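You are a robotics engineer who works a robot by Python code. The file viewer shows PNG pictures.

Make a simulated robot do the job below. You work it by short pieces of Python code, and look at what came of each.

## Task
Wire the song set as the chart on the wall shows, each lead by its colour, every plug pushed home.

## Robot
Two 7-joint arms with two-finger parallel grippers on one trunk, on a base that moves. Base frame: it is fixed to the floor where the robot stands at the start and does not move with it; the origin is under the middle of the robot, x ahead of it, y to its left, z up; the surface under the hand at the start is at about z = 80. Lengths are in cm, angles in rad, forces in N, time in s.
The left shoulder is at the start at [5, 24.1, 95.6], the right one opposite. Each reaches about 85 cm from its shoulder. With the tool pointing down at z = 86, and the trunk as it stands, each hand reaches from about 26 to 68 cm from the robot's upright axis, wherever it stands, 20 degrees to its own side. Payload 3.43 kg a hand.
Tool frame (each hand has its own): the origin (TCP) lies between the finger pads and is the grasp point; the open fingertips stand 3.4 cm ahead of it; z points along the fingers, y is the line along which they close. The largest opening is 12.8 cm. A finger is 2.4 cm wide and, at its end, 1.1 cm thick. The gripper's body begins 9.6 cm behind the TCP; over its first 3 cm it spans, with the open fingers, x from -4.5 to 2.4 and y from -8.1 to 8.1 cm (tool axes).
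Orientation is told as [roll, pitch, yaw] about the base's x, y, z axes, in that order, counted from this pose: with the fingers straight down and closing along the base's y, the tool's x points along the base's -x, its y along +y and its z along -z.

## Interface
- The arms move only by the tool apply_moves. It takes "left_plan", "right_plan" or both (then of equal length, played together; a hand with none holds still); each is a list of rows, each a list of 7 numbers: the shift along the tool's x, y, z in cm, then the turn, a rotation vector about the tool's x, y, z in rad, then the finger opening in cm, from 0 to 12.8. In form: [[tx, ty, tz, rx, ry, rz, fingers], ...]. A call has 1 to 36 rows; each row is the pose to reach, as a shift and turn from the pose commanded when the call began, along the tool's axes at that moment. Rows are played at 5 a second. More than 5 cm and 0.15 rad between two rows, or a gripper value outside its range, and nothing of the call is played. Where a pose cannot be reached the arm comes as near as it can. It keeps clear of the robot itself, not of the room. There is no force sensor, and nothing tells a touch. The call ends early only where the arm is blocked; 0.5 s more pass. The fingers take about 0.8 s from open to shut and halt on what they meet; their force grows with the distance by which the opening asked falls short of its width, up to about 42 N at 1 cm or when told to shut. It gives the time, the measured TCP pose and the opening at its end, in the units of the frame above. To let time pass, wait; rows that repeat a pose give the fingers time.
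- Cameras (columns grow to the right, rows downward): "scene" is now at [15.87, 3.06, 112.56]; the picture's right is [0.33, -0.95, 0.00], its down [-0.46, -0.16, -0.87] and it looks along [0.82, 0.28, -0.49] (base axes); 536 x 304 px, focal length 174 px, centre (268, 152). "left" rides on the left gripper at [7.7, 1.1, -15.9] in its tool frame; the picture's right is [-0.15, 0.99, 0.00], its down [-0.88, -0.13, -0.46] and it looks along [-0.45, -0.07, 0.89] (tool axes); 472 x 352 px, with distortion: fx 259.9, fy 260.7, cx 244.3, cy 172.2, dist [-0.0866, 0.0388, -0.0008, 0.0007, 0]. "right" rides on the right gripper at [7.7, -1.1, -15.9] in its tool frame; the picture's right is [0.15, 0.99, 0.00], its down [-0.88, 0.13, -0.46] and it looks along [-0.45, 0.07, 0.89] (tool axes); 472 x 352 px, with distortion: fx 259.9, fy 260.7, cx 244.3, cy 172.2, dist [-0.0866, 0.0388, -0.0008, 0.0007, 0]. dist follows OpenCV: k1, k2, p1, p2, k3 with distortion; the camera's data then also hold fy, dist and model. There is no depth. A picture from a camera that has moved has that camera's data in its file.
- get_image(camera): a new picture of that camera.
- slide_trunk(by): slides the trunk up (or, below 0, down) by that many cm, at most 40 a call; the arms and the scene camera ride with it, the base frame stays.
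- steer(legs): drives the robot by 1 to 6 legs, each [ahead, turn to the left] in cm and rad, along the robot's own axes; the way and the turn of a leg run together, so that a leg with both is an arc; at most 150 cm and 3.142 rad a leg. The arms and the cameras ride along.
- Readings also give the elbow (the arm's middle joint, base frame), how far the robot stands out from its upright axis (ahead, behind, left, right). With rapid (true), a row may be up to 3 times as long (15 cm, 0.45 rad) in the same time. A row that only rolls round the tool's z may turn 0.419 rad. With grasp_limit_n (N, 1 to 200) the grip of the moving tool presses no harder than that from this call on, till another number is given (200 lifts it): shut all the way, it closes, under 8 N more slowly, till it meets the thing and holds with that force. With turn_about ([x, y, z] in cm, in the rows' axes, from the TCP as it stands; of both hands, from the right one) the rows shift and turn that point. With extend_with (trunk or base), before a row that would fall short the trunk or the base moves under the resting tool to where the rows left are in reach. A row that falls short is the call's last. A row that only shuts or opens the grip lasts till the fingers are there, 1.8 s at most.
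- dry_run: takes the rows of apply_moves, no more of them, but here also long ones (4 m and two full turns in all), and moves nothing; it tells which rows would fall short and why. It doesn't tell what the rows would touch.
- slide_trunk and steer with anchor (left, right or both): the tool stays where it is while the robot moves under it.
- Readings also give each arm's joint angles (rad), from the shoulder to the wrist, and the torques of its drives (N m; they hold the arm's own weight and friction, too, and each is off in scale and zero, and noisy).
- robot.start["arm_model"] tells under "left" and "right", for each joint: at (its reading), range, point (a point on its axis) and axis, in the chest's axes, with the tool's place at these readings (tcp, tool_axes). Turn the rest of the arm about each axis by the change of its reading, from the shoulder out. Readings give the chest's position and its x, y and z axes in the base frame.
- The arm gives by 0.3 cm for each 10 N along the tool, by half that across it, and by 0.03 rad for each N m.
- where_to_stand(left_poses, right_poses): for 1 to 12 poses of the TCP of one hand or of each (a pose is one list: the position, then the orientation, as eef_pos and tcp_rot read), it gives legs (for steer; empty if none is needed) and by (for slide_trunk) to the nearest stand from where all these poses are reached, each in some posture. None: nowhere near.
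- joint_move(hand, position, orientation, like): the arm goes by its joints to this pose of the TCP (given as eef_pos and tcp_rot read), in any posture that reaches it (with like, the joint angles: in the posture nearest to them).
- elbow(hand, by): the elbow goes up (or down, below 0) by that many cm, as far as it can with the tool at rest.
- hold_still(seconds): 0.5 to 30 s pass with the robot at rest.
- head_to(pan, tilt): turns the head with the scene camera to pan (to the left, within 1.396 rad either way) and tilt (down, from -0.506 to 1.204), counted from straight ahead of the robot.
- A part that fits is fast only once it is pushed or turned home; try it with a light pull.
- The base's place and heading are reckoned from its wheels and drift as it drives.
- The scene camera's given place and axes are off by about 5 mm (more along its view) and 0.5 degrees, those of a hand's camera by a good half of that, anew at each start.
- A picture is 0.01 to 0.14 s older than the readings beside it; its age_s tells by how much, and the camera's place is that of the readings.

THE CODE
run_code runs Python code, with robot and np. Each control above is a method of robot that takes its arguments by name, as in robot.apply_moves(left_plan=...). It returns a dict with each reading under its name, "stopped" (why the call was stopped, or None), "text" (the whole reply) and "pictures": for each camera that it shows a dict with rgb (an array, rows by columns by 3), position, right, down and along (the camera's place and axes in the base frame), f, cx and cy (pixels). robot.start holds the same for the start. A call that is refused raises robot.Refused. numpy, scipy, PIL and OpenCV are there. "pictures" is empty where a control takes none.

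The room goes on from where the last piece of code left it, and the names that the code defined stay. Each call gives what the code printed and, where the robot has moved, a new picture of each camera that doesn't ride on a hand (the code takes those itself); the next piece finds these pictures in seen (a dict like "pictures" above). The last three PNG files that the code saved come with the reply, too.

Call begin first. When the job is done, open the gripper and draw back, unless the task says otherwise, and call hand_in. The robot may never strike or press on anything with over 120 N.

Request:
begin()

```text
The code runs in /workdir/runs/start0.
clock: 0.0
left_eef_pos: [28.86, 9.9, 97.27]
left_tcp_rot: [0.001, -0.002, 0.0]
left_gripper_width: 12.81
left_joint angles: [2.018, 0.494, -1.148, 1.95, -0.925, 1.958, -1.468]
left_joint torques: [10.26, -0.18, 4.45, -3.36, 0.04, 0.0, 0.02]
left_elbow: [29.69, 37.22, 108.48]
right_eef_pos: [46.09, -21.22, 112.37]
right_tcp_rot: [0.0, 0.0, 0.0]
right_gripper_width: 12.79
right_joint angles: [2.672, -0.276, 2.56, 0.796, 0.522, 2.011, 2.932]
right_joint torques: [11.73, 1.18, -2.39, -3.62, 0.03, 0.09, -0.08]
right_elbow: [20.45, -16.68, 121.61]
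trunk travel left (down, up): [-12.7, 27.4]
robot x, y, heading: [0.32, -0.34, -0.002]
stands out: [50.7, 28.0, 43.8, 30.4]
chest position: [0.06, -0.09, 95.61]
chest axes: [[1.0, 0.0, 0.0], [0.0, 1.0, 0.0], [0.0, 0.0, 1.0]]
head pan, tilt: [0.332, 0.511]
at 0 s; pictures: scene
```

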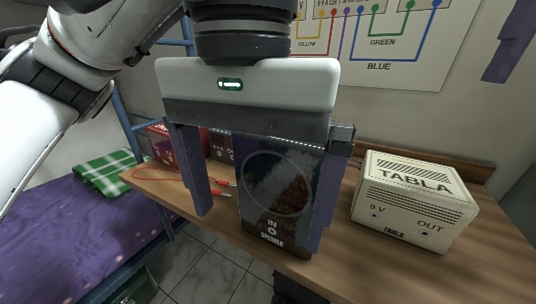

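```python
from PIL import Image
import cv2, json
def save(p,name,s=2):
    im=Image.fromarray(p['rgb']); im=im.resize((im.width*s,im.height*s),Image.LANCZOS); im.save(name)
print({k:v for k,v in robot.start.items() if k not in('pictures','text')})
for c in ['left','right','scene']:
    r=robot.get_image(camera=c)
    p=r['pictures'][c]
    print({k:v for k,v in p.items() if k!='rgb'})
    save(p,c+'.png')
```

```text
{'stopped': None, 'clock': 0.0, 'left_eef_pos': [28.86, 9.9, 97.27], 'left_tcp_rot': [0.001, -0.002, 0.0], 'left_gripper_width': 12.81, 'left_joint angles': [2.018, 0.494, -1.148, 1.95, -0.925, 1.958, -1.468], 'left_joint torques': [10.26, -0.18, 4.45, -3.36, 0.04, 0.0, 0.02], 'left_elbow': [29.69, 37.22, 108.48], 'right_eef_pos': [46.09, -21.22, 112.37], 'right_tcp_rot': [0.0, 0.0, 0.0], 'right_gripper_width': 12.79, 'right_joint angles': [2.672, -0.276, 2.56, 0.796, 0.522, 2.011, 2.932], 'right_joint torques': [11.73, 1.18, -2.39, -3.62, 0.03, 0.09, -0.08], 'right_elbow': [20.45, -16.68, 121.61], 'trunk travel left (down, up)': [-12.7, 27.4], 'robot x, y, heading': [0.32, -0.34, -0.002], 'stands out': [50.7, 28.0, 43.8, 30.4], 'chest position': [0.06, -0.09, 95.61], 'chest axes': [[1.0, 0.0, 0.0], [0.0, 1.0, 0.0], [0.0, 0.0, 1.0]], 'head pan, tilt': [0.332, 0.511], 'arm_model': {'left': {'at': [2.0169, 0.49393, -1.1486, 1.94936, -0.9245, 1.95774, -1.46782], 'range': [[-1.15192, 2.96706], [-0.40143, 2.56563], [-2.56563, 2.56563], [0.03491, 2.51327], [-2.86234, 2.86234], [-2.00713, 2.00713], [-3.00197, 3.00197]], 'point': [[5.0, 17.67, 0.0], [5.0, 24.11, 0.0], [12.39, 28.52, 3.53], [30.05, 37.2, 12.89], [30.77, 28.64, 17.62], [28.82, 9.84, 25.3], [28.82, 9.85, 19.8]], 'axis': [[0.0, -1.0, 0.0], [-0.4315, 0.0, 0.9021], [-0.7943, -0.474, -0.38], [0.5689, -0.3608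, -0.739], [0.0955, 0.9215, -0.3764], [0.9947, -0.1028, 0.0009], [-0.001, -0.0009, 1.0]], 'slides': [False, False, False, False, False, False, False], 'tcp': [28.84, 9.87, 1.7], 'tool_axes': [[-1.0, -0.0001, -0.001], [-0.0001, 1.0, 0.0009], [0.001, 0.0009, -1.0]]}, 'right': {'at': [2.6728, -0.27506, 2.56005, 0.79674, 0.5215, 2.00992, 2.93215], 'range': [[-1.15192, 2.96706], [-0.40143, 2.56563], [-2.56563, 2.56563], [0.03491, 2.51327], [-2.86234, 2.86234], [-2.00713, 2.00713], [-3.00197, 3.00197]], 'point': [[5.0, -17.68, 0.0], [5.0, -24.12, 0.0], [9.04, -21.59, 7.98], [20.11, -16.75, 26.13], [28.09, -17.43, 31.78], [46.15, -21.27, 40.46], [46.15, -21.27, 34.96]], 'axis': [[0.0, -1.0, 0.0], [0.8921, 0.0, -0.4519], [0.4349, 0.2717, 0.8585], [0.3875, 0.8042, -0.4507], [0.8852, -0.1882, 0.4254], [0.2078, 0.9782, 0.0001], [0.0002, 0.0001, -1.0]], 'slides': [False, False, False, False, False, False, False], 'tcp': [46.15, -21.27, 16.86], 'tool_axes': [[-1.0, 0.0, -0.0002], [0.0, 1.0, 0.0001], [0.0002, 0.0001, -1.0]]}}}
{'position': array([ 21.07,  10.93, 113.17]), 'right': array([1.457e-01, 9.893e-01, 5.000e-04]), 'down': array([ 0.8806, -0.13  ,  0.4557]), 'along': array([ 0.4509, -0.0659, -0.8901]), 'f': 259.9, 'cx': 244.3, 'cy': 172.2, 'fy': 260.7, 'dist': array([-0.0866,  0.0388, -0.0008,  0.0007,  0.    ]), 'model': 'radial', 'age_s': 0.036}
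{'position': array([ 38.43, -22.29, 128.29]), 'right': array([-0.1441,  0.9895, -0.0015]), 'down': array([0.88  , 0.1288, 0.4571]), 'along': array([ 0.4525,  0.0645, -0.8894]), 'f': 259.9, 'cx': 244.3, 'cy': 172.2, 'fy': 260.7, 'dist': array([-0.0866,  0.0388, -0.0008,  0.0007,  0.    ]), 'model': 'radial', 'age_s': 0.049}
{'position': array([ 15.87,   3.06, 112.56]), 'right': array([ 0.326 , -0.9454,  0.    ]), 'down': array([-0.4628, -0.1596, -0.872 ]), 'along': array([ 0.8243,  0.2843, -0.4895]), 'f': 174.3, 'cx': 268.0, 'cy': 152.0, 'age_s': 0.022}
at 0 s; pictures: left.png, right.png, scene.png
```

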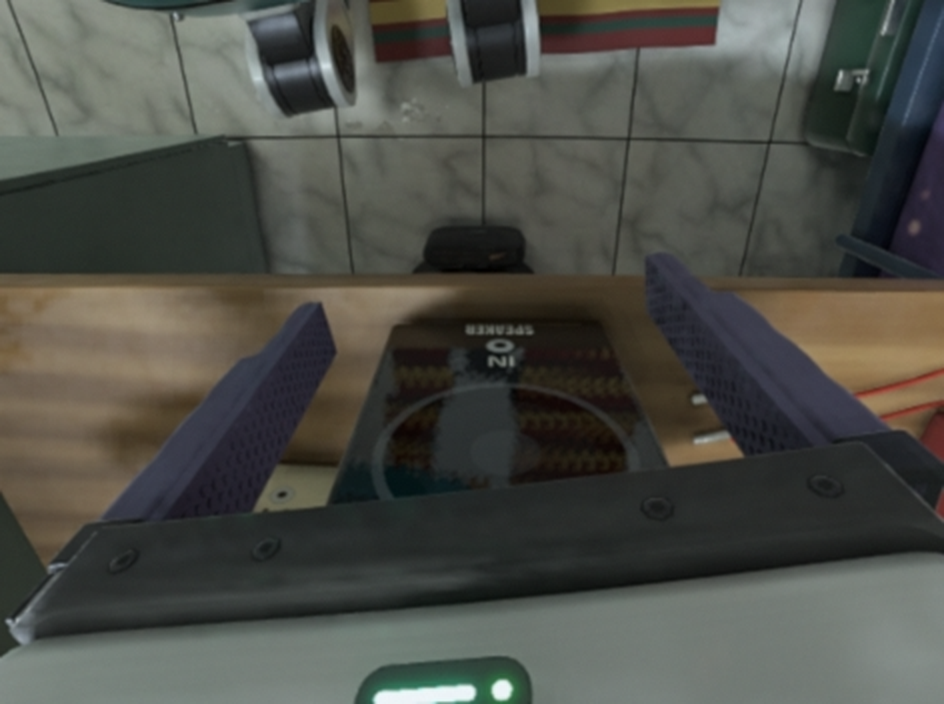

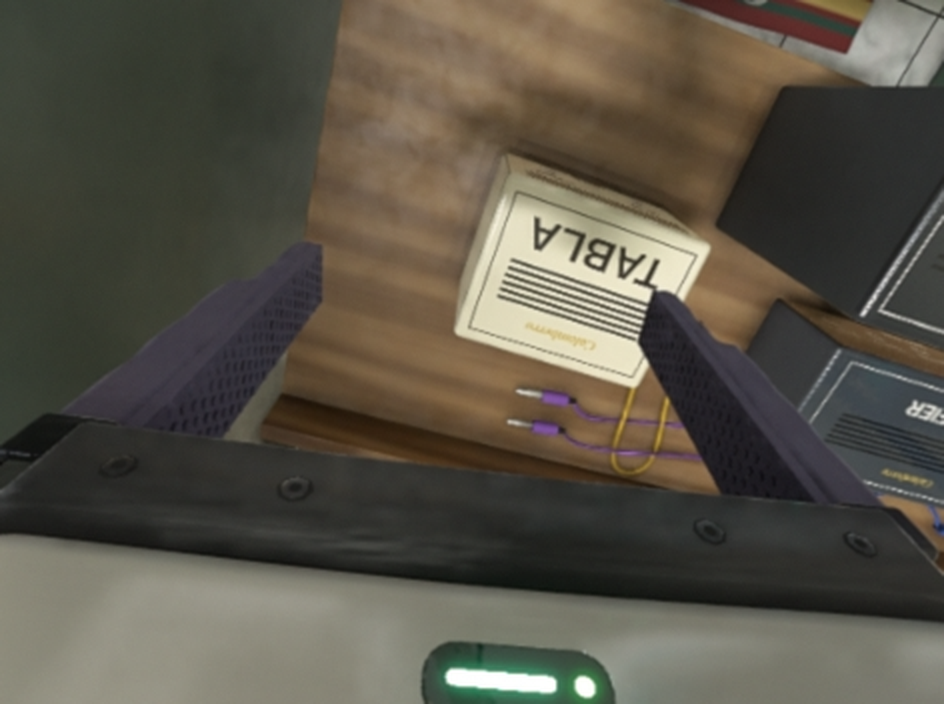

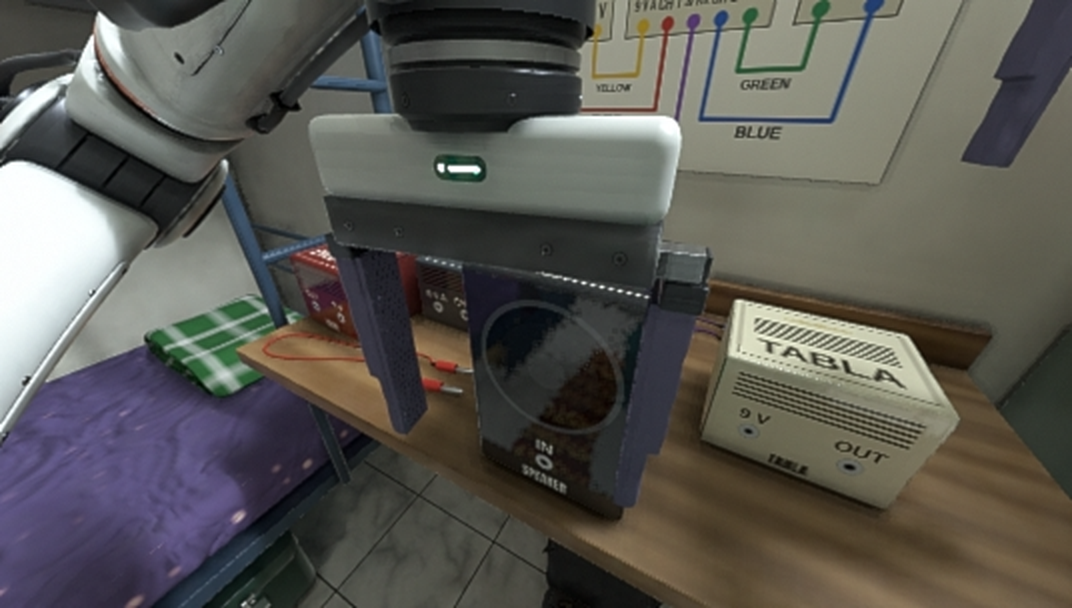

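```python
from scipy.spatial.transform import Rotation as Rot, Slerp
import time
R0=np.diag([-1.,1,-1])
S={'r':robot.start}
def upd(r):
    if 'left_eef_pos' in r: S['r']=r
    return r
def rpy2R(rpy): return Rot.from_euler('xyz',rpy).as_matrix()@R0
def R2rpy(R): return Rot.from_matrix(R@R0).as_euler('xyz')
def pose(h):
    r=S['r']; return np.array(r[h+'_eef_pos'],float), rpy2R(r[h+'_tcp_rot'])
def img(c):
    r=robot.get_image(camera=c); upd(r); return r['pictures'][c]
r=robot.get_image(camera='scene'); print(r.keys()); print(r['text'])
ims=[]
for pan,tilt in [(0.9,0.2),(0.0,-0.1),(-0.7,0.3)]:
    r=upd(robot.head_to(pan=pan,tilt=tilt))
    p=img('scene'); ims.append(p)
    save(p,f'h{len(ims)}.png')
print(r['text'])
```

```text
dict_keys(['stopped', 'text', 'taken', 'pictures'])
taken
clock: 4.5
left_eef_pos: [28.86, 9.9, 97.27]
left_tcp_rot: [0.001, -0.002, 0.0]
left_gripper_width: 12.81
left_joint angles: [2.018, 0.494, -1.148, 1.95, -0.925, 1.958, -1.468]
left_joint torques: [10.19, -0.27, 4.49, -3.51, 0.04, -0.01, 0.02]
left_elbow: [29.92, 37.27, 108.56]
right_eef_pos: [46.09, -21.21, 112.37]
right_tcp_rot: [0.0, 0.0, 0.0]
right_gripper_width: 12.79
right_joint angles: [2.672, -0.276, 2.56, 0.796, 0.522, 2.011, 2.932]
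right_joint torques: [11.48, 1.16, -2.49, -3.62, 0.01, 0.07, -0.11]
right_elbow: [20.45, -16.68, 121.61]
trunk travel left (down, up): [-12.7, 27.4]
robot x, y, heading: [0.32, -0.34, -0.002]
stands out: [50.7, 28.0, 43.8, 30.4]
chest position: [0.06, -0.09, 95.61]
chest axes: [[1.0, 0.0, 0.0], [0.0, 1.0, 0.0], [0.0, 0.0, 1.0]]
head pan, tilt: [-0.698, 0.302]
at 4 s; pictures: scene, h1.png, h2.png, h3.png
```

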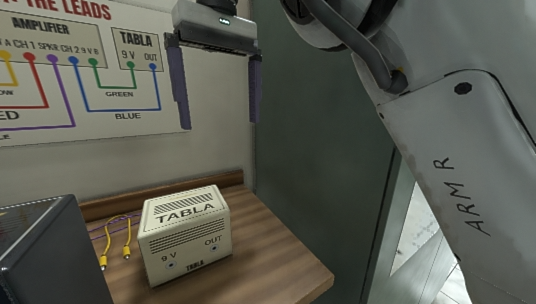

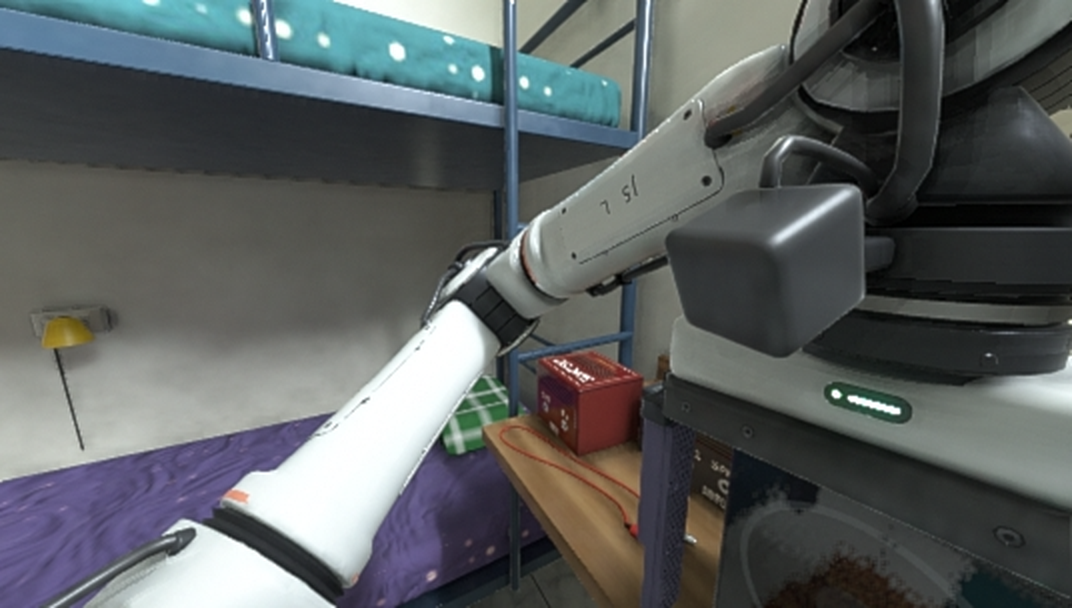

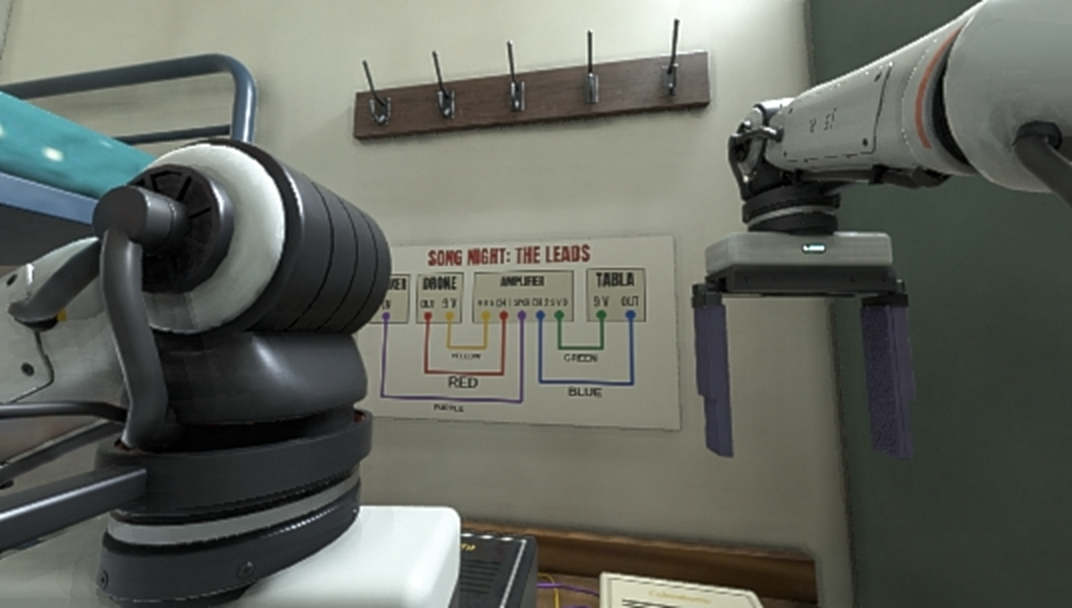

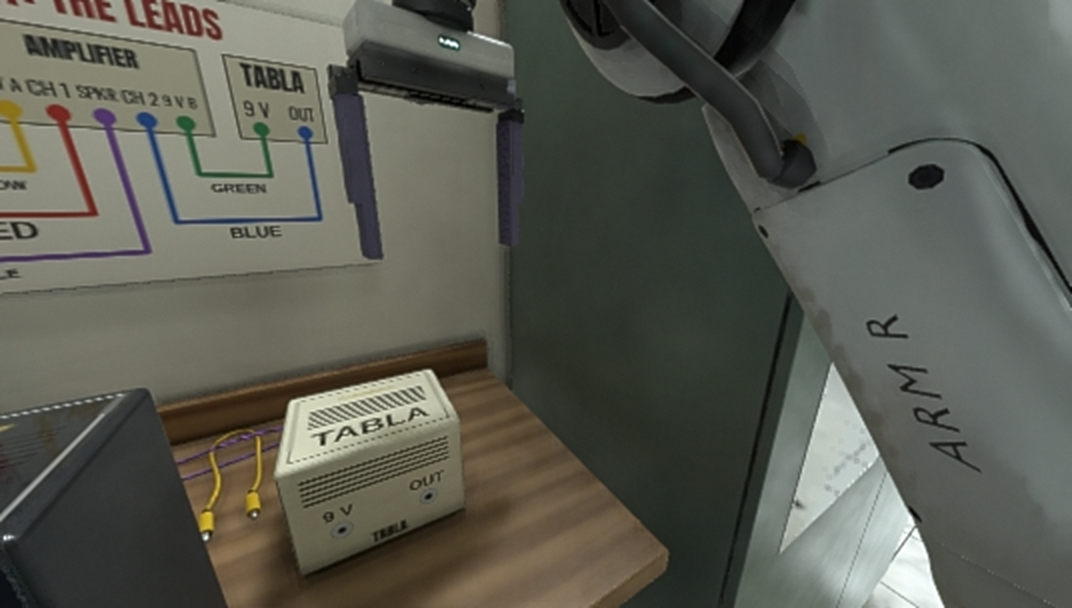

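```python
G={'left':12.8,'right':12.8}
CMD={h:pose(h) for h in G}
def rows_to(h,wps,step=3.0,rstep=0.12,start=None):
    # wps: list of (pos,R,grip or None)
    p0,Rs=start if start is not None else CMD[h]
    rows=[];pp,RR=p0,Rs;g=G[h]
    for w in wps:
        p,R=np.array(w[0],float),w[1]
        g1=w[2] if len(w)>2 and w[2] is not None else g
        rv=Rot.from_matrix(RR.T@R).as_rotvec()
        n=max(1,int(np.ceil(max(np.linalg.norm(p-pp)/step,np.linalg.norm(rv)/rstep)-1e-9)))
        for i in range(1,n+1):
            pi=pp+(p-pp)*i/n; Ri=RR@Rot.from_rotvec(rv*i/n).as_matrix()
            rows.append((pi,Ri,g1))
        pp,RR,g=p,R,g1
    return rows
def rel(rows,st):
    p0,Rs=st
    return [[float(v) for v in list(Rs.T@(p-p0))+list(Rot.from_matrix(Rs.T@R).as_rotvec())+[g]] for p,R,g in rows]
def go(h,wps,step=3.0,rstep=0.12,quiet=False,**kw):
    rows=rows_to(h,wps,step,rstep)
    for i in range(0,len(rows),36):
        ch=rows[i:i+36]
        r=upd(robot.apply_moves(**{h+'_plan':rel(ch,CMD[h])},**kw))
        G[h]=ch[-1][2]
        p,R=pose(h)
        e=np.linalg.norm(p-ch[-1][0]); er=np.linalg.norm(Rot.from_matrix(R.T@ch[-1][1]).as_rotvec())
        if r['stopped'] or e>1.0 or er>0.06:
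            print('!!',r['stopped'],'err',round(e,2),round(er,3)); print(r['text'][:500])
            CMD[h]=(p,R); return r
        CMD[h]=(ch[-1][0],ch[-1][1])
    if not quiet: print(h,'at',r[h+'_eef_pos'],r[h+'_tcp_rot'],'w',r[h+'_gripper_width'],'err',np.round(p-ch[-1][0],2),round(er,3),'t',r['clock'])
    return r
def dry(h,wps,step=3.0,rstep=0.12):
    rows=rows_to(h,wps,step,rstep)
    if len(rows)>36:
        idx=np.linspace(0,len(rows)-1,36).round().astype(int); rows=[rows[i] for i in idx]
    r=robot.dry_run(**{h+'_plan':rel(rows,CMD[h])}); print(r['text'][:700]); return r
dry('left',[((28,12,112),R0),((30,32,115),R0)])
```

```text
left hand would fall short: row 8, 9, 10, 11, 12 (row 8: joint 1, 6 at its end (1 is at the shoulder); short by 1.0 cm and 0.0 rad; the last pose is in reach with the trunk moved by 5.0 cm; with extend_with the robot looks for a place from which the rows are in reach)
at 4 s; pictures: scene
```

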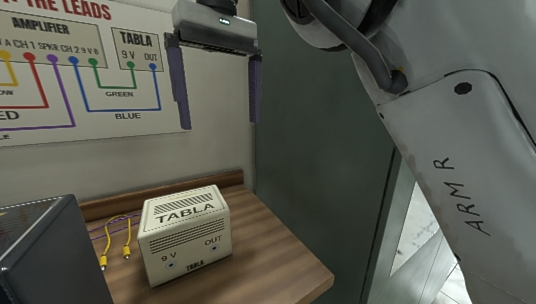

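```python
def resync():
    for h in G: CMD[h]=pose(h)
r=upd(robot.slide_trunk(by=15)); resync(); print(r['text'])
dry('left',[((30,34,114),R0)])
```

```text
clock: 6.8
left_eef_pos: [28.79, 9.77, 112.29]
left_tcp_rot: [0.001, 0.0, 0.0]
left_gripper_width: 12.81
left_joint angles: [2.016, 0.494, -1.15, 1.95, -0.925, 1.957, -1.468]
left_joint torques: [10.77, -0.56, 4.75, -3.66, 0.13, 0.12, 0.0]
left_elbow: [30.11, 37.13, 123.61]
right_eef_pos: [46.09, -21.37, 127.36]
right_tcp_rot: [0.0, 0.0, 0.0]
right_gripper_width: 12.79
right_joint angles: [2.674, -0.276, 2.564, 0.799, 0.52, 2.007, 2.932]
right_joint torques: [11.45, 1.5, -2.59, -3.78, 0.01, 0.16, -0.04]
right_elbow: [19.96, -16.84, 136.57]
trunk travel left (down, up): [-27.7, 12.4]
robot x, y, heading: [0.32, -0.34, -0.002]
stands out: [50.7, 28.0, 43.8, 30.4]
chest position: [0.04, 0.01, 110.52]
chest axes: [[1.0, 0.0, -0.0001], [0.0, 1.0, 0.0001], [0.0001, -0.0001, 1.0]]
head pan, tilt: [-0.7, 0.302]
every row is in reach
at 7 s; pictures: scene
```

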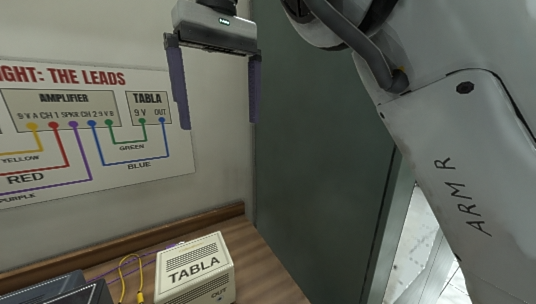

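```python
r=go('left',[((30,34,114),R0)]); print(r['left_elbow'],r['left_joint angles'])
upd(robot.head_to(pan=0.0,tilt=0.75))
pS=img('scene'); save(pS,'s.png',3)
pL=img('left'); save(pL,'l.png',2)
pR=img('right'); save(pR,'r.png',2)
```

```text
left at [30.01, 34.01, 114.11] [-0.004, 0.002, 0.0] w 12.81 err [0.01 0.01 0.11] 0.004 t 9.0
[10.22, 52.0, 123.3] [2.831, 1.164, -2.098, 1.923, -0.894, 2.019, -2.354]
at 10 s; pictures: scene, s.png, l.png, r.png
```

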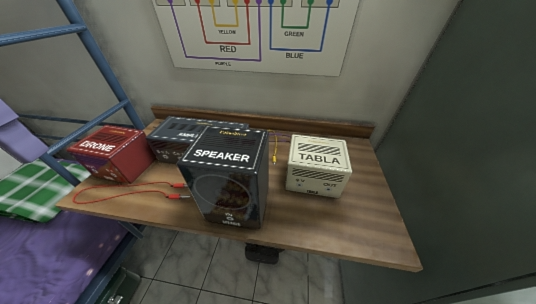

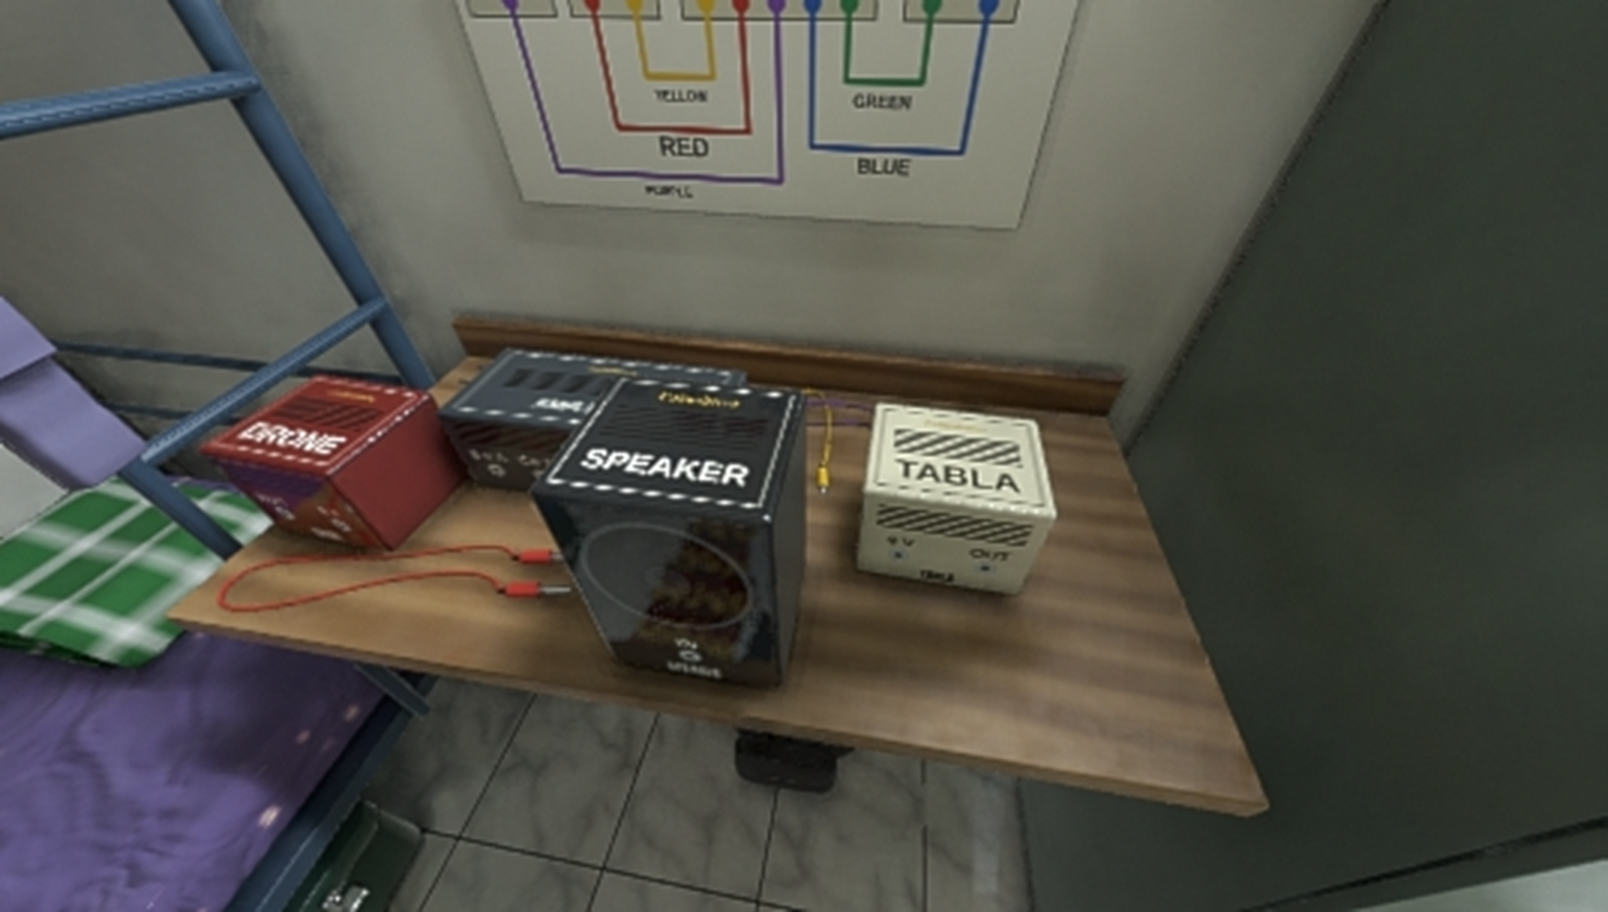

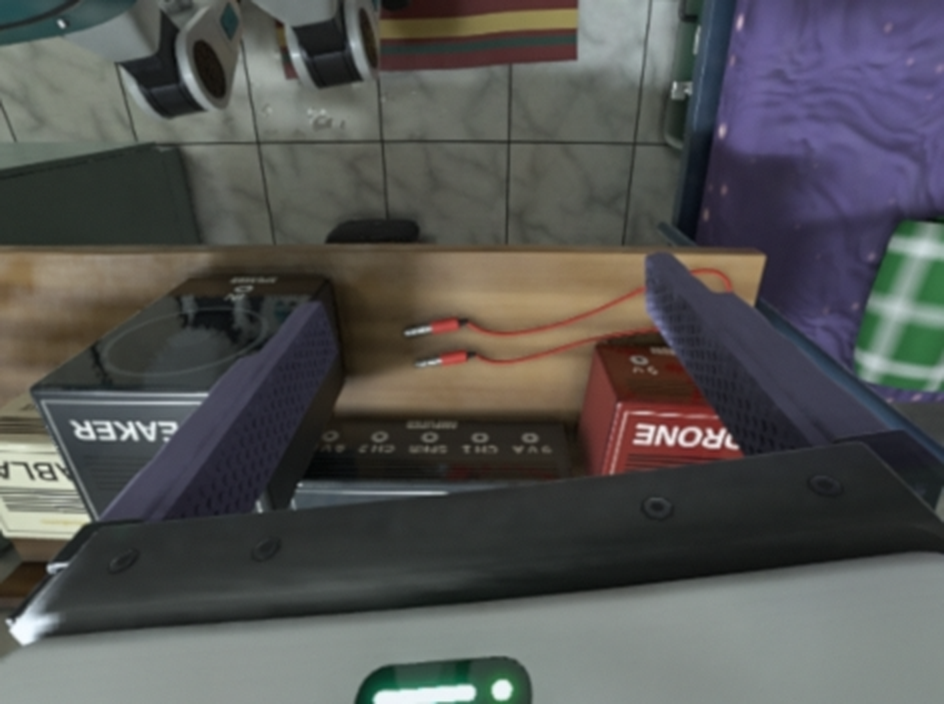

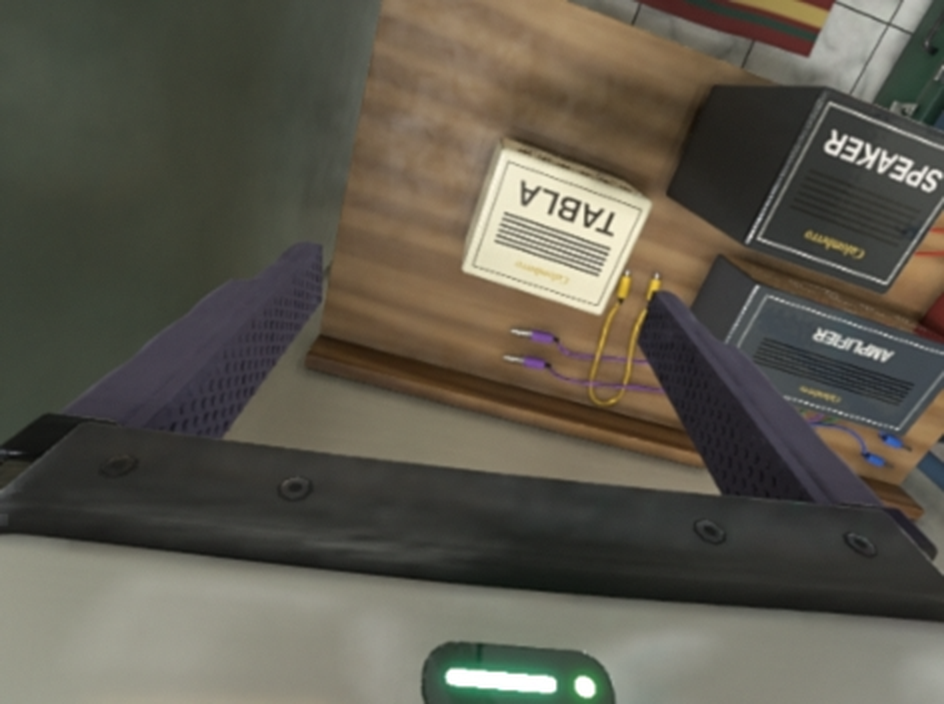

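```python
from PIL import ImageDraw
def Kd(p):
    K=np.array([[p['f'],0,p['cx']],[0,p.get('fy',p['f']),p['cy']],[0,0,1.]])
    return K,np.array(p.get('dist',np.zeros(5)),float)
def Rc(p): 
    M=np.stack([p['right'],p['down'],p['along']],1); U,_,Vt=np.linalg.svd(M); return U@Vt
def ray(p,u,v):
    K,d=Kd(p); xy=cv2.undistortPoints(np.array([[[u,v]]],float),K,d)[0,0]
    w=Rc(p)@np.array([xy[0],xy[1],1]); return np.array(p['position'],float),w/np.linalg.norm(w)
def onz(p,u,v,z=80):
    o,d=ray(p,u,v); return o+d*(z-o[2])/d[2]
def onplane(p,u,v,P,n):
    o,d=ray(p,u,v); return o+d*((np.array(P)-o)@n)/(d@n)
def proj(p,X):
    X=np.atleast_2d(np.array(X,float)); K,d=Kd(p); c=(X-p['position'])@Rc(p)
    x=c[:,0]/c[:,2];y=c[:,1]/c[:,2]; r2=x*x+y*y
    k=1+d[0]*r2+d[1]*r2**2
    xd=x*k+2*d[2]*x*y+d[3]*(r2+2*x*x); yd=y*k+d[2]*(r2+2*y*y)+2*d[3]*x*y
    uv=np.stack([K[0,0]*xd+K[0,2],K[1,1]*yd+K[1,2]],1); uv[c[:,2]<=0.1]=-1e4
    return uv
def tri(obs):
    A=np.zeros((3,3));b=np.zeros(3);L=[]
    for p,u,v in obs:
        o,d=ray(p,u,v);M=np.eye(3)-np.outer(d,d);A+=M;b+=M@o;L.append((o,M))
    X=np.linalg.solve(A,b); return X,[round(float(np.linalg.norm(M@(X-o))),2) for o,M in L]
def ortho(p,name,z=80,xr=(25,85),yr=(-45,65),s=12,grid=5):
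    H=int((xr[1]-xr[0])*s);W=int((yr[1]-yr[0])*s)
    jj,ii=np.meshgrid(np.arange(W),np.arange(H))
    X=np.stack([xr[1]-ii/s,yr[1]-jj/s,np.full(ii.shape,z,float)],-1).reshape(-1,3)
    uv=proj(p,X).reshape(H,W,2).astype(np.float32)
    im=Image.fromarray(cv2.remap(p['rgb'],uv[...,0],uv[...,1],cv2.INTER_CUBIC))
    d=ImageDraw.Draw(im,'RGBA')
    for x in np.arange(np.ceil(xr[0]/grid)*grid,xr[1],grid):
        i=(xr[1]-x)*s; d.line([(0,i),(W,i)],fill=(255,255,255,50)); d.text((2,i),f'{x:g}',fill=(0,255,255,255))
    for y in np.arange(np.ceil(yr[0]/grid)*grid,yr[1],grid):
        j=(yr[1]-y)*s; d.line([(j,0),(j,H)],fill=(255,255,255,50)); d.text((j+2,2),f'{y:g}',fill=(0,255,255,255))
    if name: im.save(name)
    return im
ortho(pS,'s.png');ortho(pL,'l.png');ortho(pR,'r.png')
print(tri([(pS,1017/3,595/3),(pR,500/2,140/2)]))
print(tri([(pS,168/3,615/3),(pL,766/2,253/2)]))
print(tri([(pS,568/3,591/3),(pL,405/2,333/2)]))
```

```text
(array([ 43.69001751, -20.39355841,  80.99968165]), [0.38, 0.38])
(array([41.58508765, 60.56556087, 80.26004184]), [0.2, 0.2])
(array([44.38891456, 23.12135217, 80.65587361]), [0.22, 0.22])
at 10 s; pictures: s.png, l.png, r.png
```

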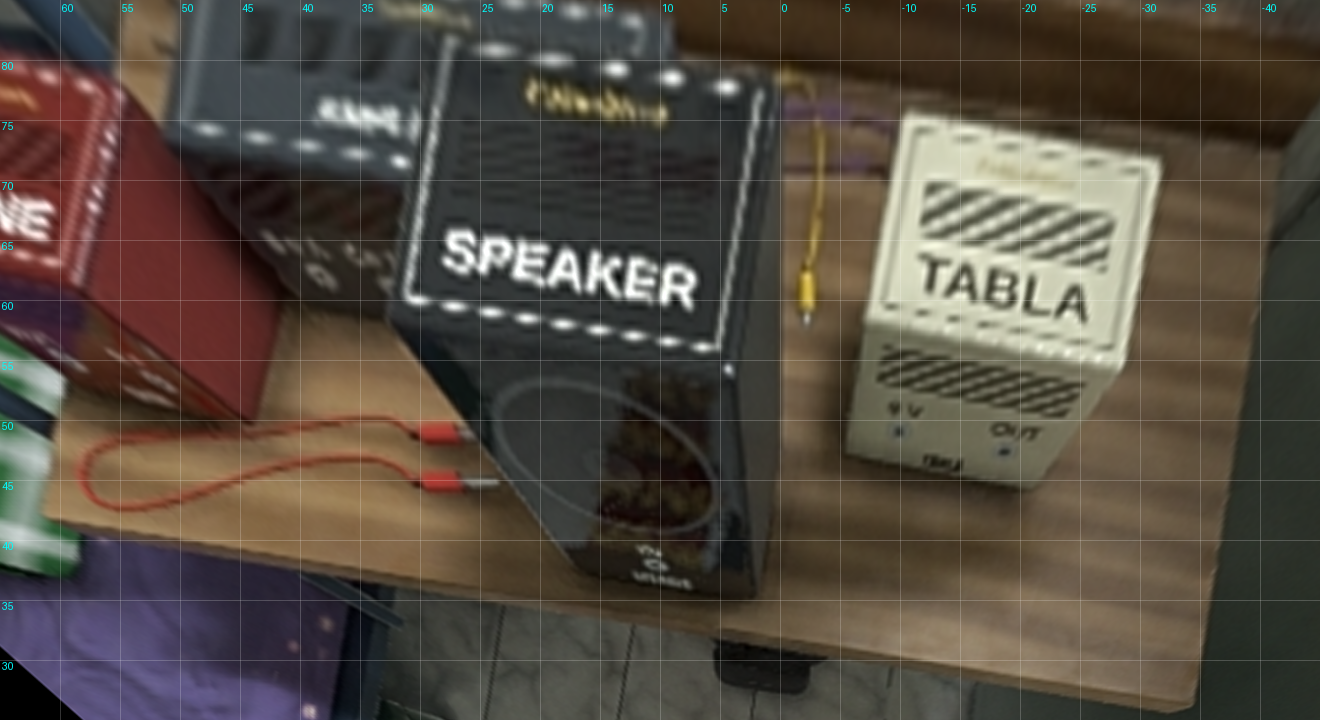

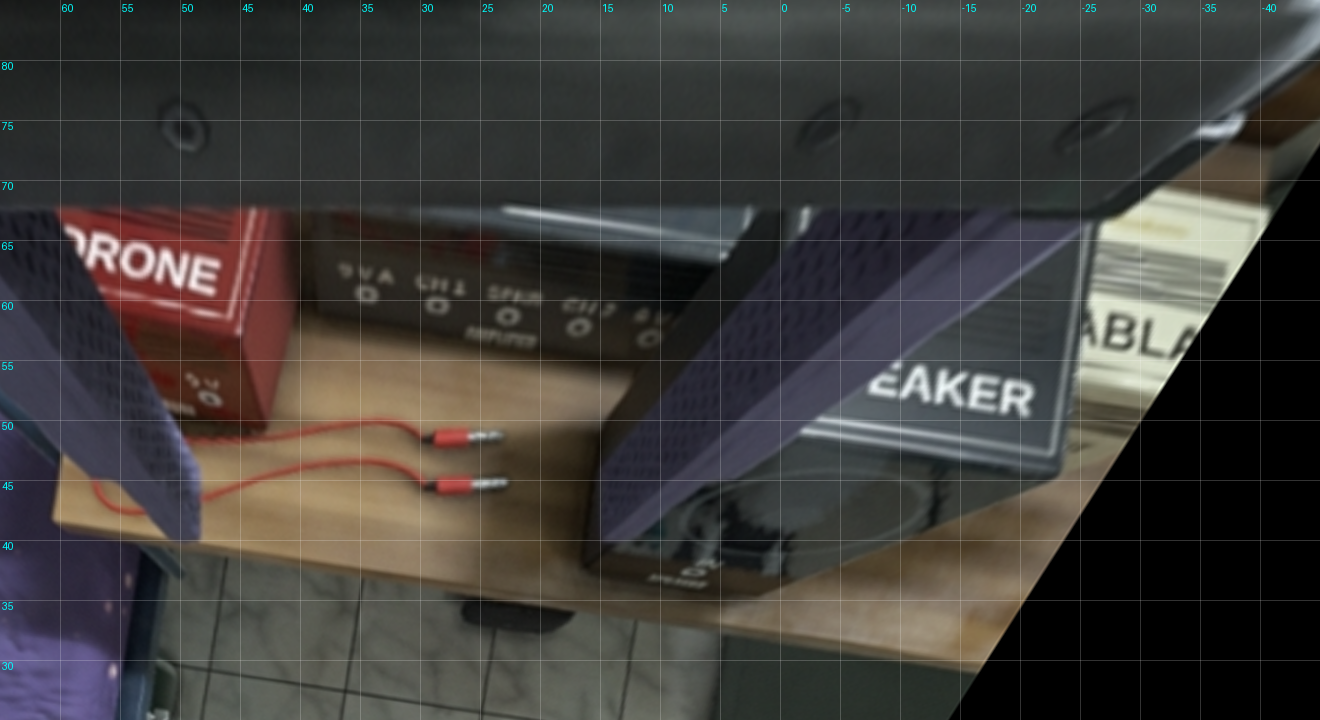

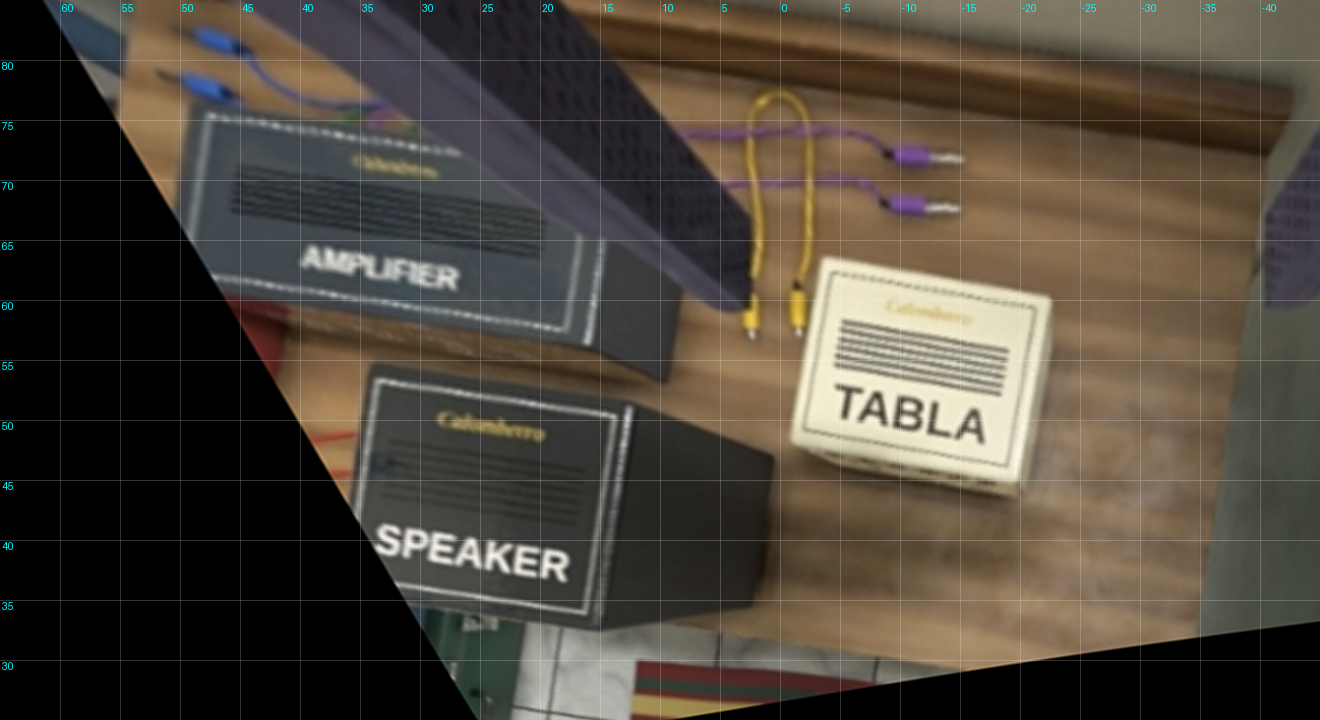

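```python
AM=robot.start['arm_model']
def fk(h,q,full=False):
    m=AM[h]; T=np.eye(4); pts=[]; axs=[]
    for i in range(7):
        a=np.array(m['axis'][i],float); a/=np.linalg.norm(a); p=np.array(m['point'][i],float)
        pts.append(T[:3,:3]@p+T[:3,3]); axs.append(T[:3,:3]@a)
        Rj=Rot.from_rotvec(a*(q[i]-m['at'][i])).as_matrix(); Tj=np.eye(4);Tj[:3,:3]=Rj;Tj[:3,3]=p-Rj@p
        T=T@Tj
    P=T[:3,:3]@np.array(m['tcp'])+T[:3,3]; R=T[:3,:3]@np.array(m['tool_axes']).T
    return (P,R,np.array(pts),np.array(axs)) if full else (P,R)
for h in G:
    P,R,pts,axs=fk(h,S['r'][h+'_joint angles'],True); print(h,P+S['r']['chest position'],pose(h)[0]); 
    print(np.round([np.linalg.norm(pts[3]-pts[1]),np.linalg.norm(pts[5]-pts[3]),np.linalg.norm(P-pts[5])],1))
TH=np.radians(-9.45); TO=np.zeros(3)
def RT(): return Rot.from_euler('z',TH).as_matrix()
def T2B(X): return np.array(X,float)@RT().T+TO
def B2T(X): return (np.array(X,float)-TO)@RT()
def ortho(p,name,z=80,xr=(25,85),yr=(-35,75),s=12,grid=5):
    H=int((xr[1]-xr[0])*s);W=int((yr[1]-yr[0])*s)
    jj,ii=np.meshgrid(np.arange(W),np.arange(H))
    X=T2B(np.stack([xr[1]-ii/s,yr[1]-jj/s,np.full(ii.shape,z,float)],-1).reshape(-1,3))
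    uv=proj(p,X).reshape(H,W,2).astype(np.float32)
    im=Image.fromarray(cv2.remap(p['rgb'],uv[...,0],uv[...,1],cv2.INTER_CUBIC))
    d=ImageDraw.Draw(im,'RGBA')
    for x in np.arange(np.ceil(xr[0]/grid)*grid,xr[1],grid):
        i=(xr[1]-x)*s; d.line([(0,i),(W,i)],fill=(255,255,255,50)); d.text((2,i),f'{x:g}',fill=(0,255,255,255))
    for y in np.arange(np.ceil(yr[0]/grid)*grid,yr[1],grid):
        j=(yr[1]-y)*s; d.line([(j,0),(j,H)],fill=(255,255,255,50)); d.text((j+2,2),f'{y:g}',fill=(0,255,255,255))
    if name: im.save(name)
    return im
def T(obs):
    X,e=tri(obs); return np.round(B2T(X),1),e
print('spk top FR',T([(pS,773/3,520/3),(pR,827/2,86/2),(pL,32/2,390/2)]))
print('spk top BR',T([(pS,806/3,391/3),(pR,745/2,243/2)]))
print('spk top BL',T([(pS,618/3,376/3),(pR,887/2,292/2)]))
print('spk bot', B2T(onz(pR,668/2,192/2)),B2T(onz(pR,713/2,86/2)),B2T(onz(pL,332/2,276/2)),B2T(onz(pL,346/2,376/2)))
print('tabla top',T([(pS,876/3,403/3),(pR,602/2,314/2)]),T([(pS,1037/3,419/3),(pR,463/2,270/2)]),T([(pS,1055/3,517/3),(pR,498/2,148/2)]),T([(pS,864/3,490/3),(pR,651/2,201/2)]))
print('amp top',T([(pS,503/3,349/3),(pR,905/2,434/2)]), 'bottom FR',B2T(onz(pR,720/2,255/2)),'FL',B2T(onz(pL,572/2,421/2)))
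print('drone top FR',T([(pS,327/3,477/3),(pL,618/2,402/2)]))
print('ladder rung1 at wall post',T([(pS,385/3,305/3),(ims[0],632/2,335/2)]))
print('ladder rung1 at front post',T([(pS,135/3,475/3),(ims[0],515/2,358/2)]))
print('cupboard', B2T(onz(pL,185/2,148/2,0)), B2T(onz(pS,1025/3,800/3,0)))
upd(robot.head_to(pan=0.0,tilt=1.2)); pD=img('scene'); save(pD,'s.png',3)
upd(robot.head_to(pan=0.7,tilt=0.5)); pD2=img('scene'); save(pD2,'s2.png',3)
```

```text
left [ 30.0382268   34.09867333 114.00356901] [ 29.99  34.24 113.89]
[31.1 30.1 23.6]
right [ 46.23118273 -21.27301909 127.45577668] [ 46.07 -21.38 127.4 ]
[31.1 30.1 23.6]
spk top FR (array([ 34.2,   7.9, 101.9]), [0.44, 0.57, 0.56])
spk top BR (array([ 45.9,   7.5, 103. ]), [0.04, 0.04])
spk top BL (array([ 45.7,  21.8, 102.8]), [0.0, 0.0])
spk bot [45.96745022  8.5066141  80.        ] [33.73722042  8.16638772 80.        ] [34.25665392 22.82829302 80.        ] [46.01051321 23.01258196 80.        ]
tabla top (array([58.6,  2.4, 93.1]), [0.13, 0.13]) (array([ 58.3, -13.1,  93.4]), [0.29, 0.29]) (array([ 46.4, -13.2,  92.4]), [0.06, 0.06]) (array([46.4,  2.5, 92.9]), [0.05, 0.05])
amp top (array([61.8, 45.6, 93. ]), [0.09, 0.09]) bottom FR [50.93733452 18.43264792 80.        ] FL [51.63592098 48.82720253 80.        ]
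drone top FR (array([41. , 50.1, 92. ]), [0.03, 0.03])
ladder rung1 at wall post (array([73.6, 72.2, 90.4]), [0.19, 0.19])
ladder rung1 at front post (array([37.9, 65.7, 92.7]), [0.15, 0.15])
cupboard [ 30.90251997 -34.7598189    0.        ] [ 52.97495265 -37.40559097   0.        ]
at 13 s; pictures: scene, s.png, s2.png
```

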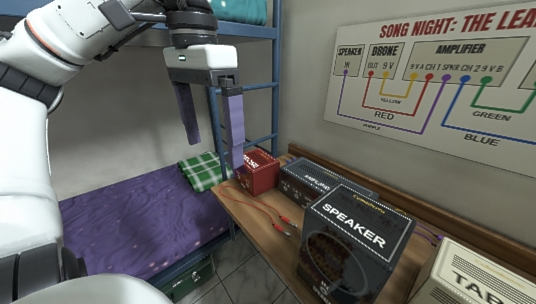

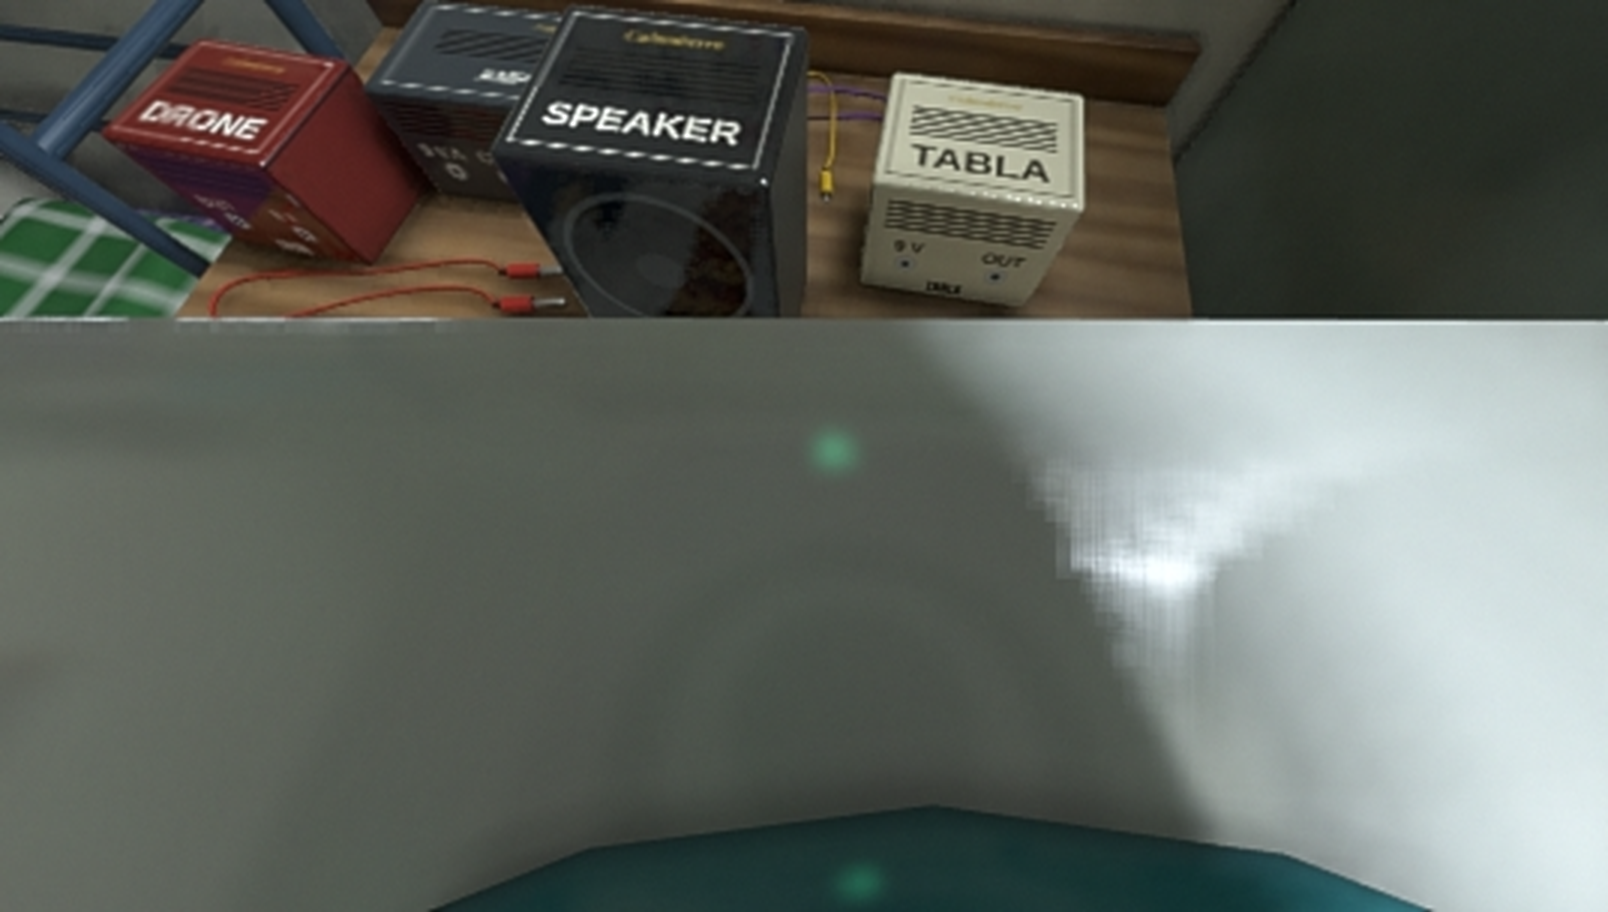

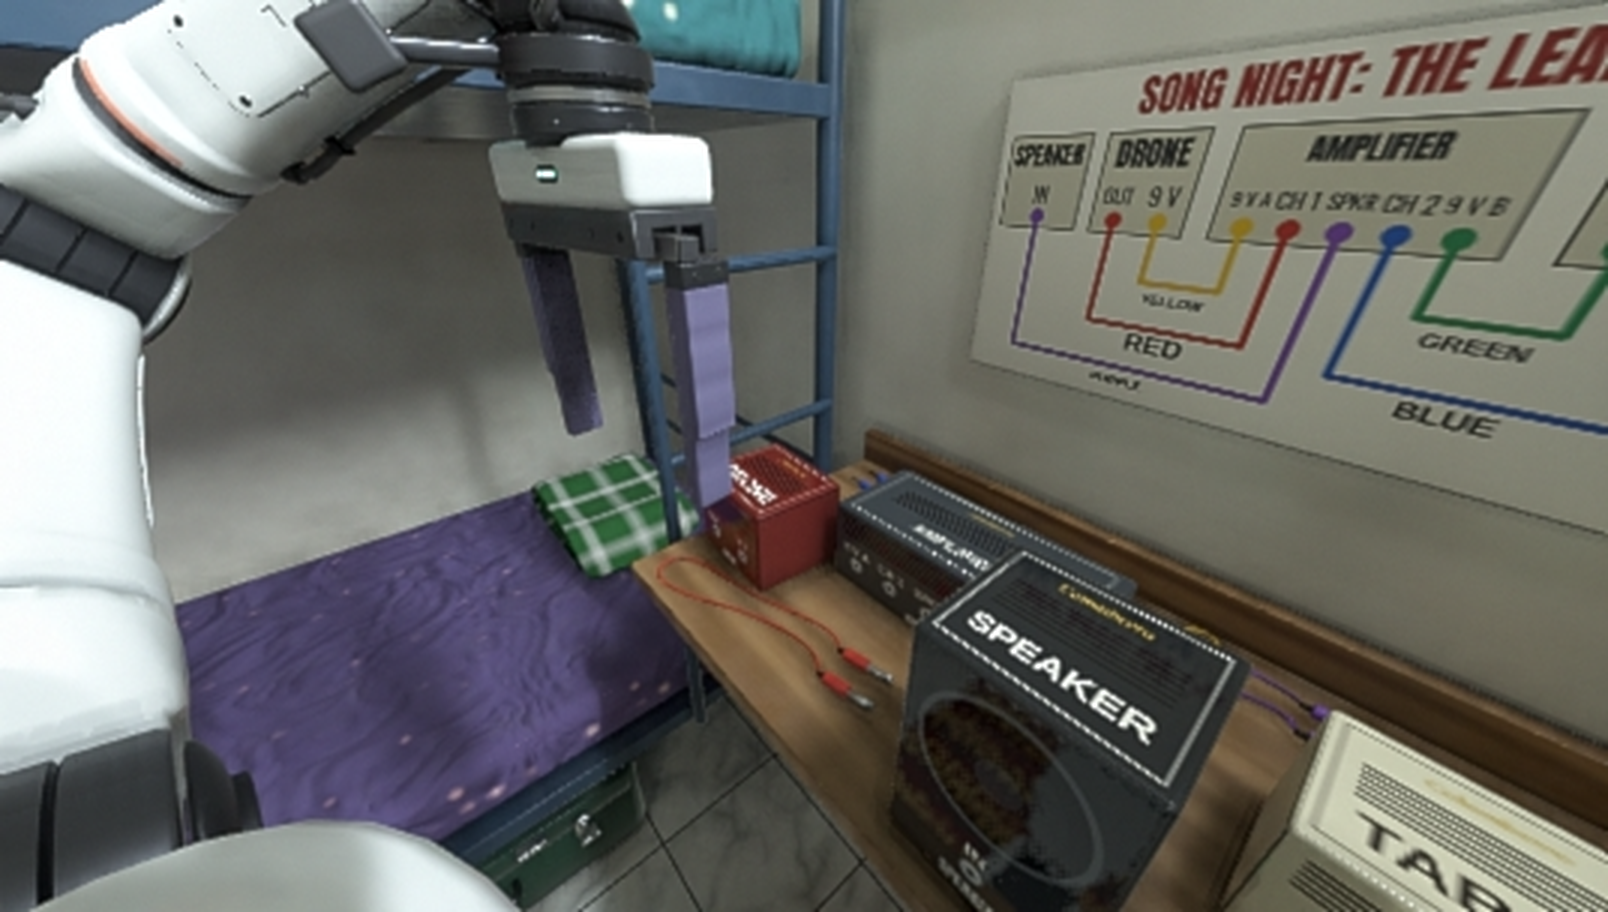

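```python
print('casters',B2T(onz(pL,170/2,112/2,4)),B2T(onz(pL,330/2,85/2,4)))
print('bag front',B2T(onz(pL,370/2,220/2,0)),B2T(onz(pL,370/2,220/2,25)),B2T(onz(pS,785/3,790/3,0)),B2T(onz(pS,785/3,790/3,25)))
print('rug',B2T(onz(pL,575/2,62/2,0)))
print('trunk box',B2T(onz(pL,668/2,140/2,20)))
print('upper bunk lower edge',B2T(onplane(pD2,820/3,118/3,T2B([0,69,0]),RT()[:,1])), B2T(onplane(pD2,660/3,100/3,T2B([0,69,0]),RT()[:,1])))
print('post',T([(pD2,672/3,520/3),(ims[0],515/2,410/2)]))
print({k:v for k,v in pD.items() if k!='rgb'})
ortho(pL,'l.png',z=0,xr=(-10,70),yr=(-50,90),s=8,grid=10)
```

```text
casters [ 22.62102621 -34.21939837   4.        ] [17.15745539  3.43464902  4.        ]
bag front [48.24212151  9.20648457  0.        ] [42.07303694 14.82552743 25.        ] [46.67451026 11.73547163  0.        ] [40.42323473  9.90157361 25.        ]
rug [11.72142624 57.756179    0.        ]
trunk box [25.90136373 74.74357344 20.        ]
upper bunk lower edge [ 67.40491431  69.         133.78804897] [ 44.61301314  69.         134.26856773]
post (array([45.5, 82.9, 72. ]), [0.39, 0.39])
{'position': array([ 1.2740e+01, -1.0000e-02,  1.2205e+02]), 'right': array([-0.0011, -1.    ,  0.    ]), 'down': array([-0.9313,  0.001 , -0.3642]), 'along': array([ 3.642e-01, -4.000e-04, -9.313e-01]), 'f': 174.3, 'cx': 268.0, 'cy': 152.0, 'age_s': 0.036}
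at 13 s; pictures: l.png
```

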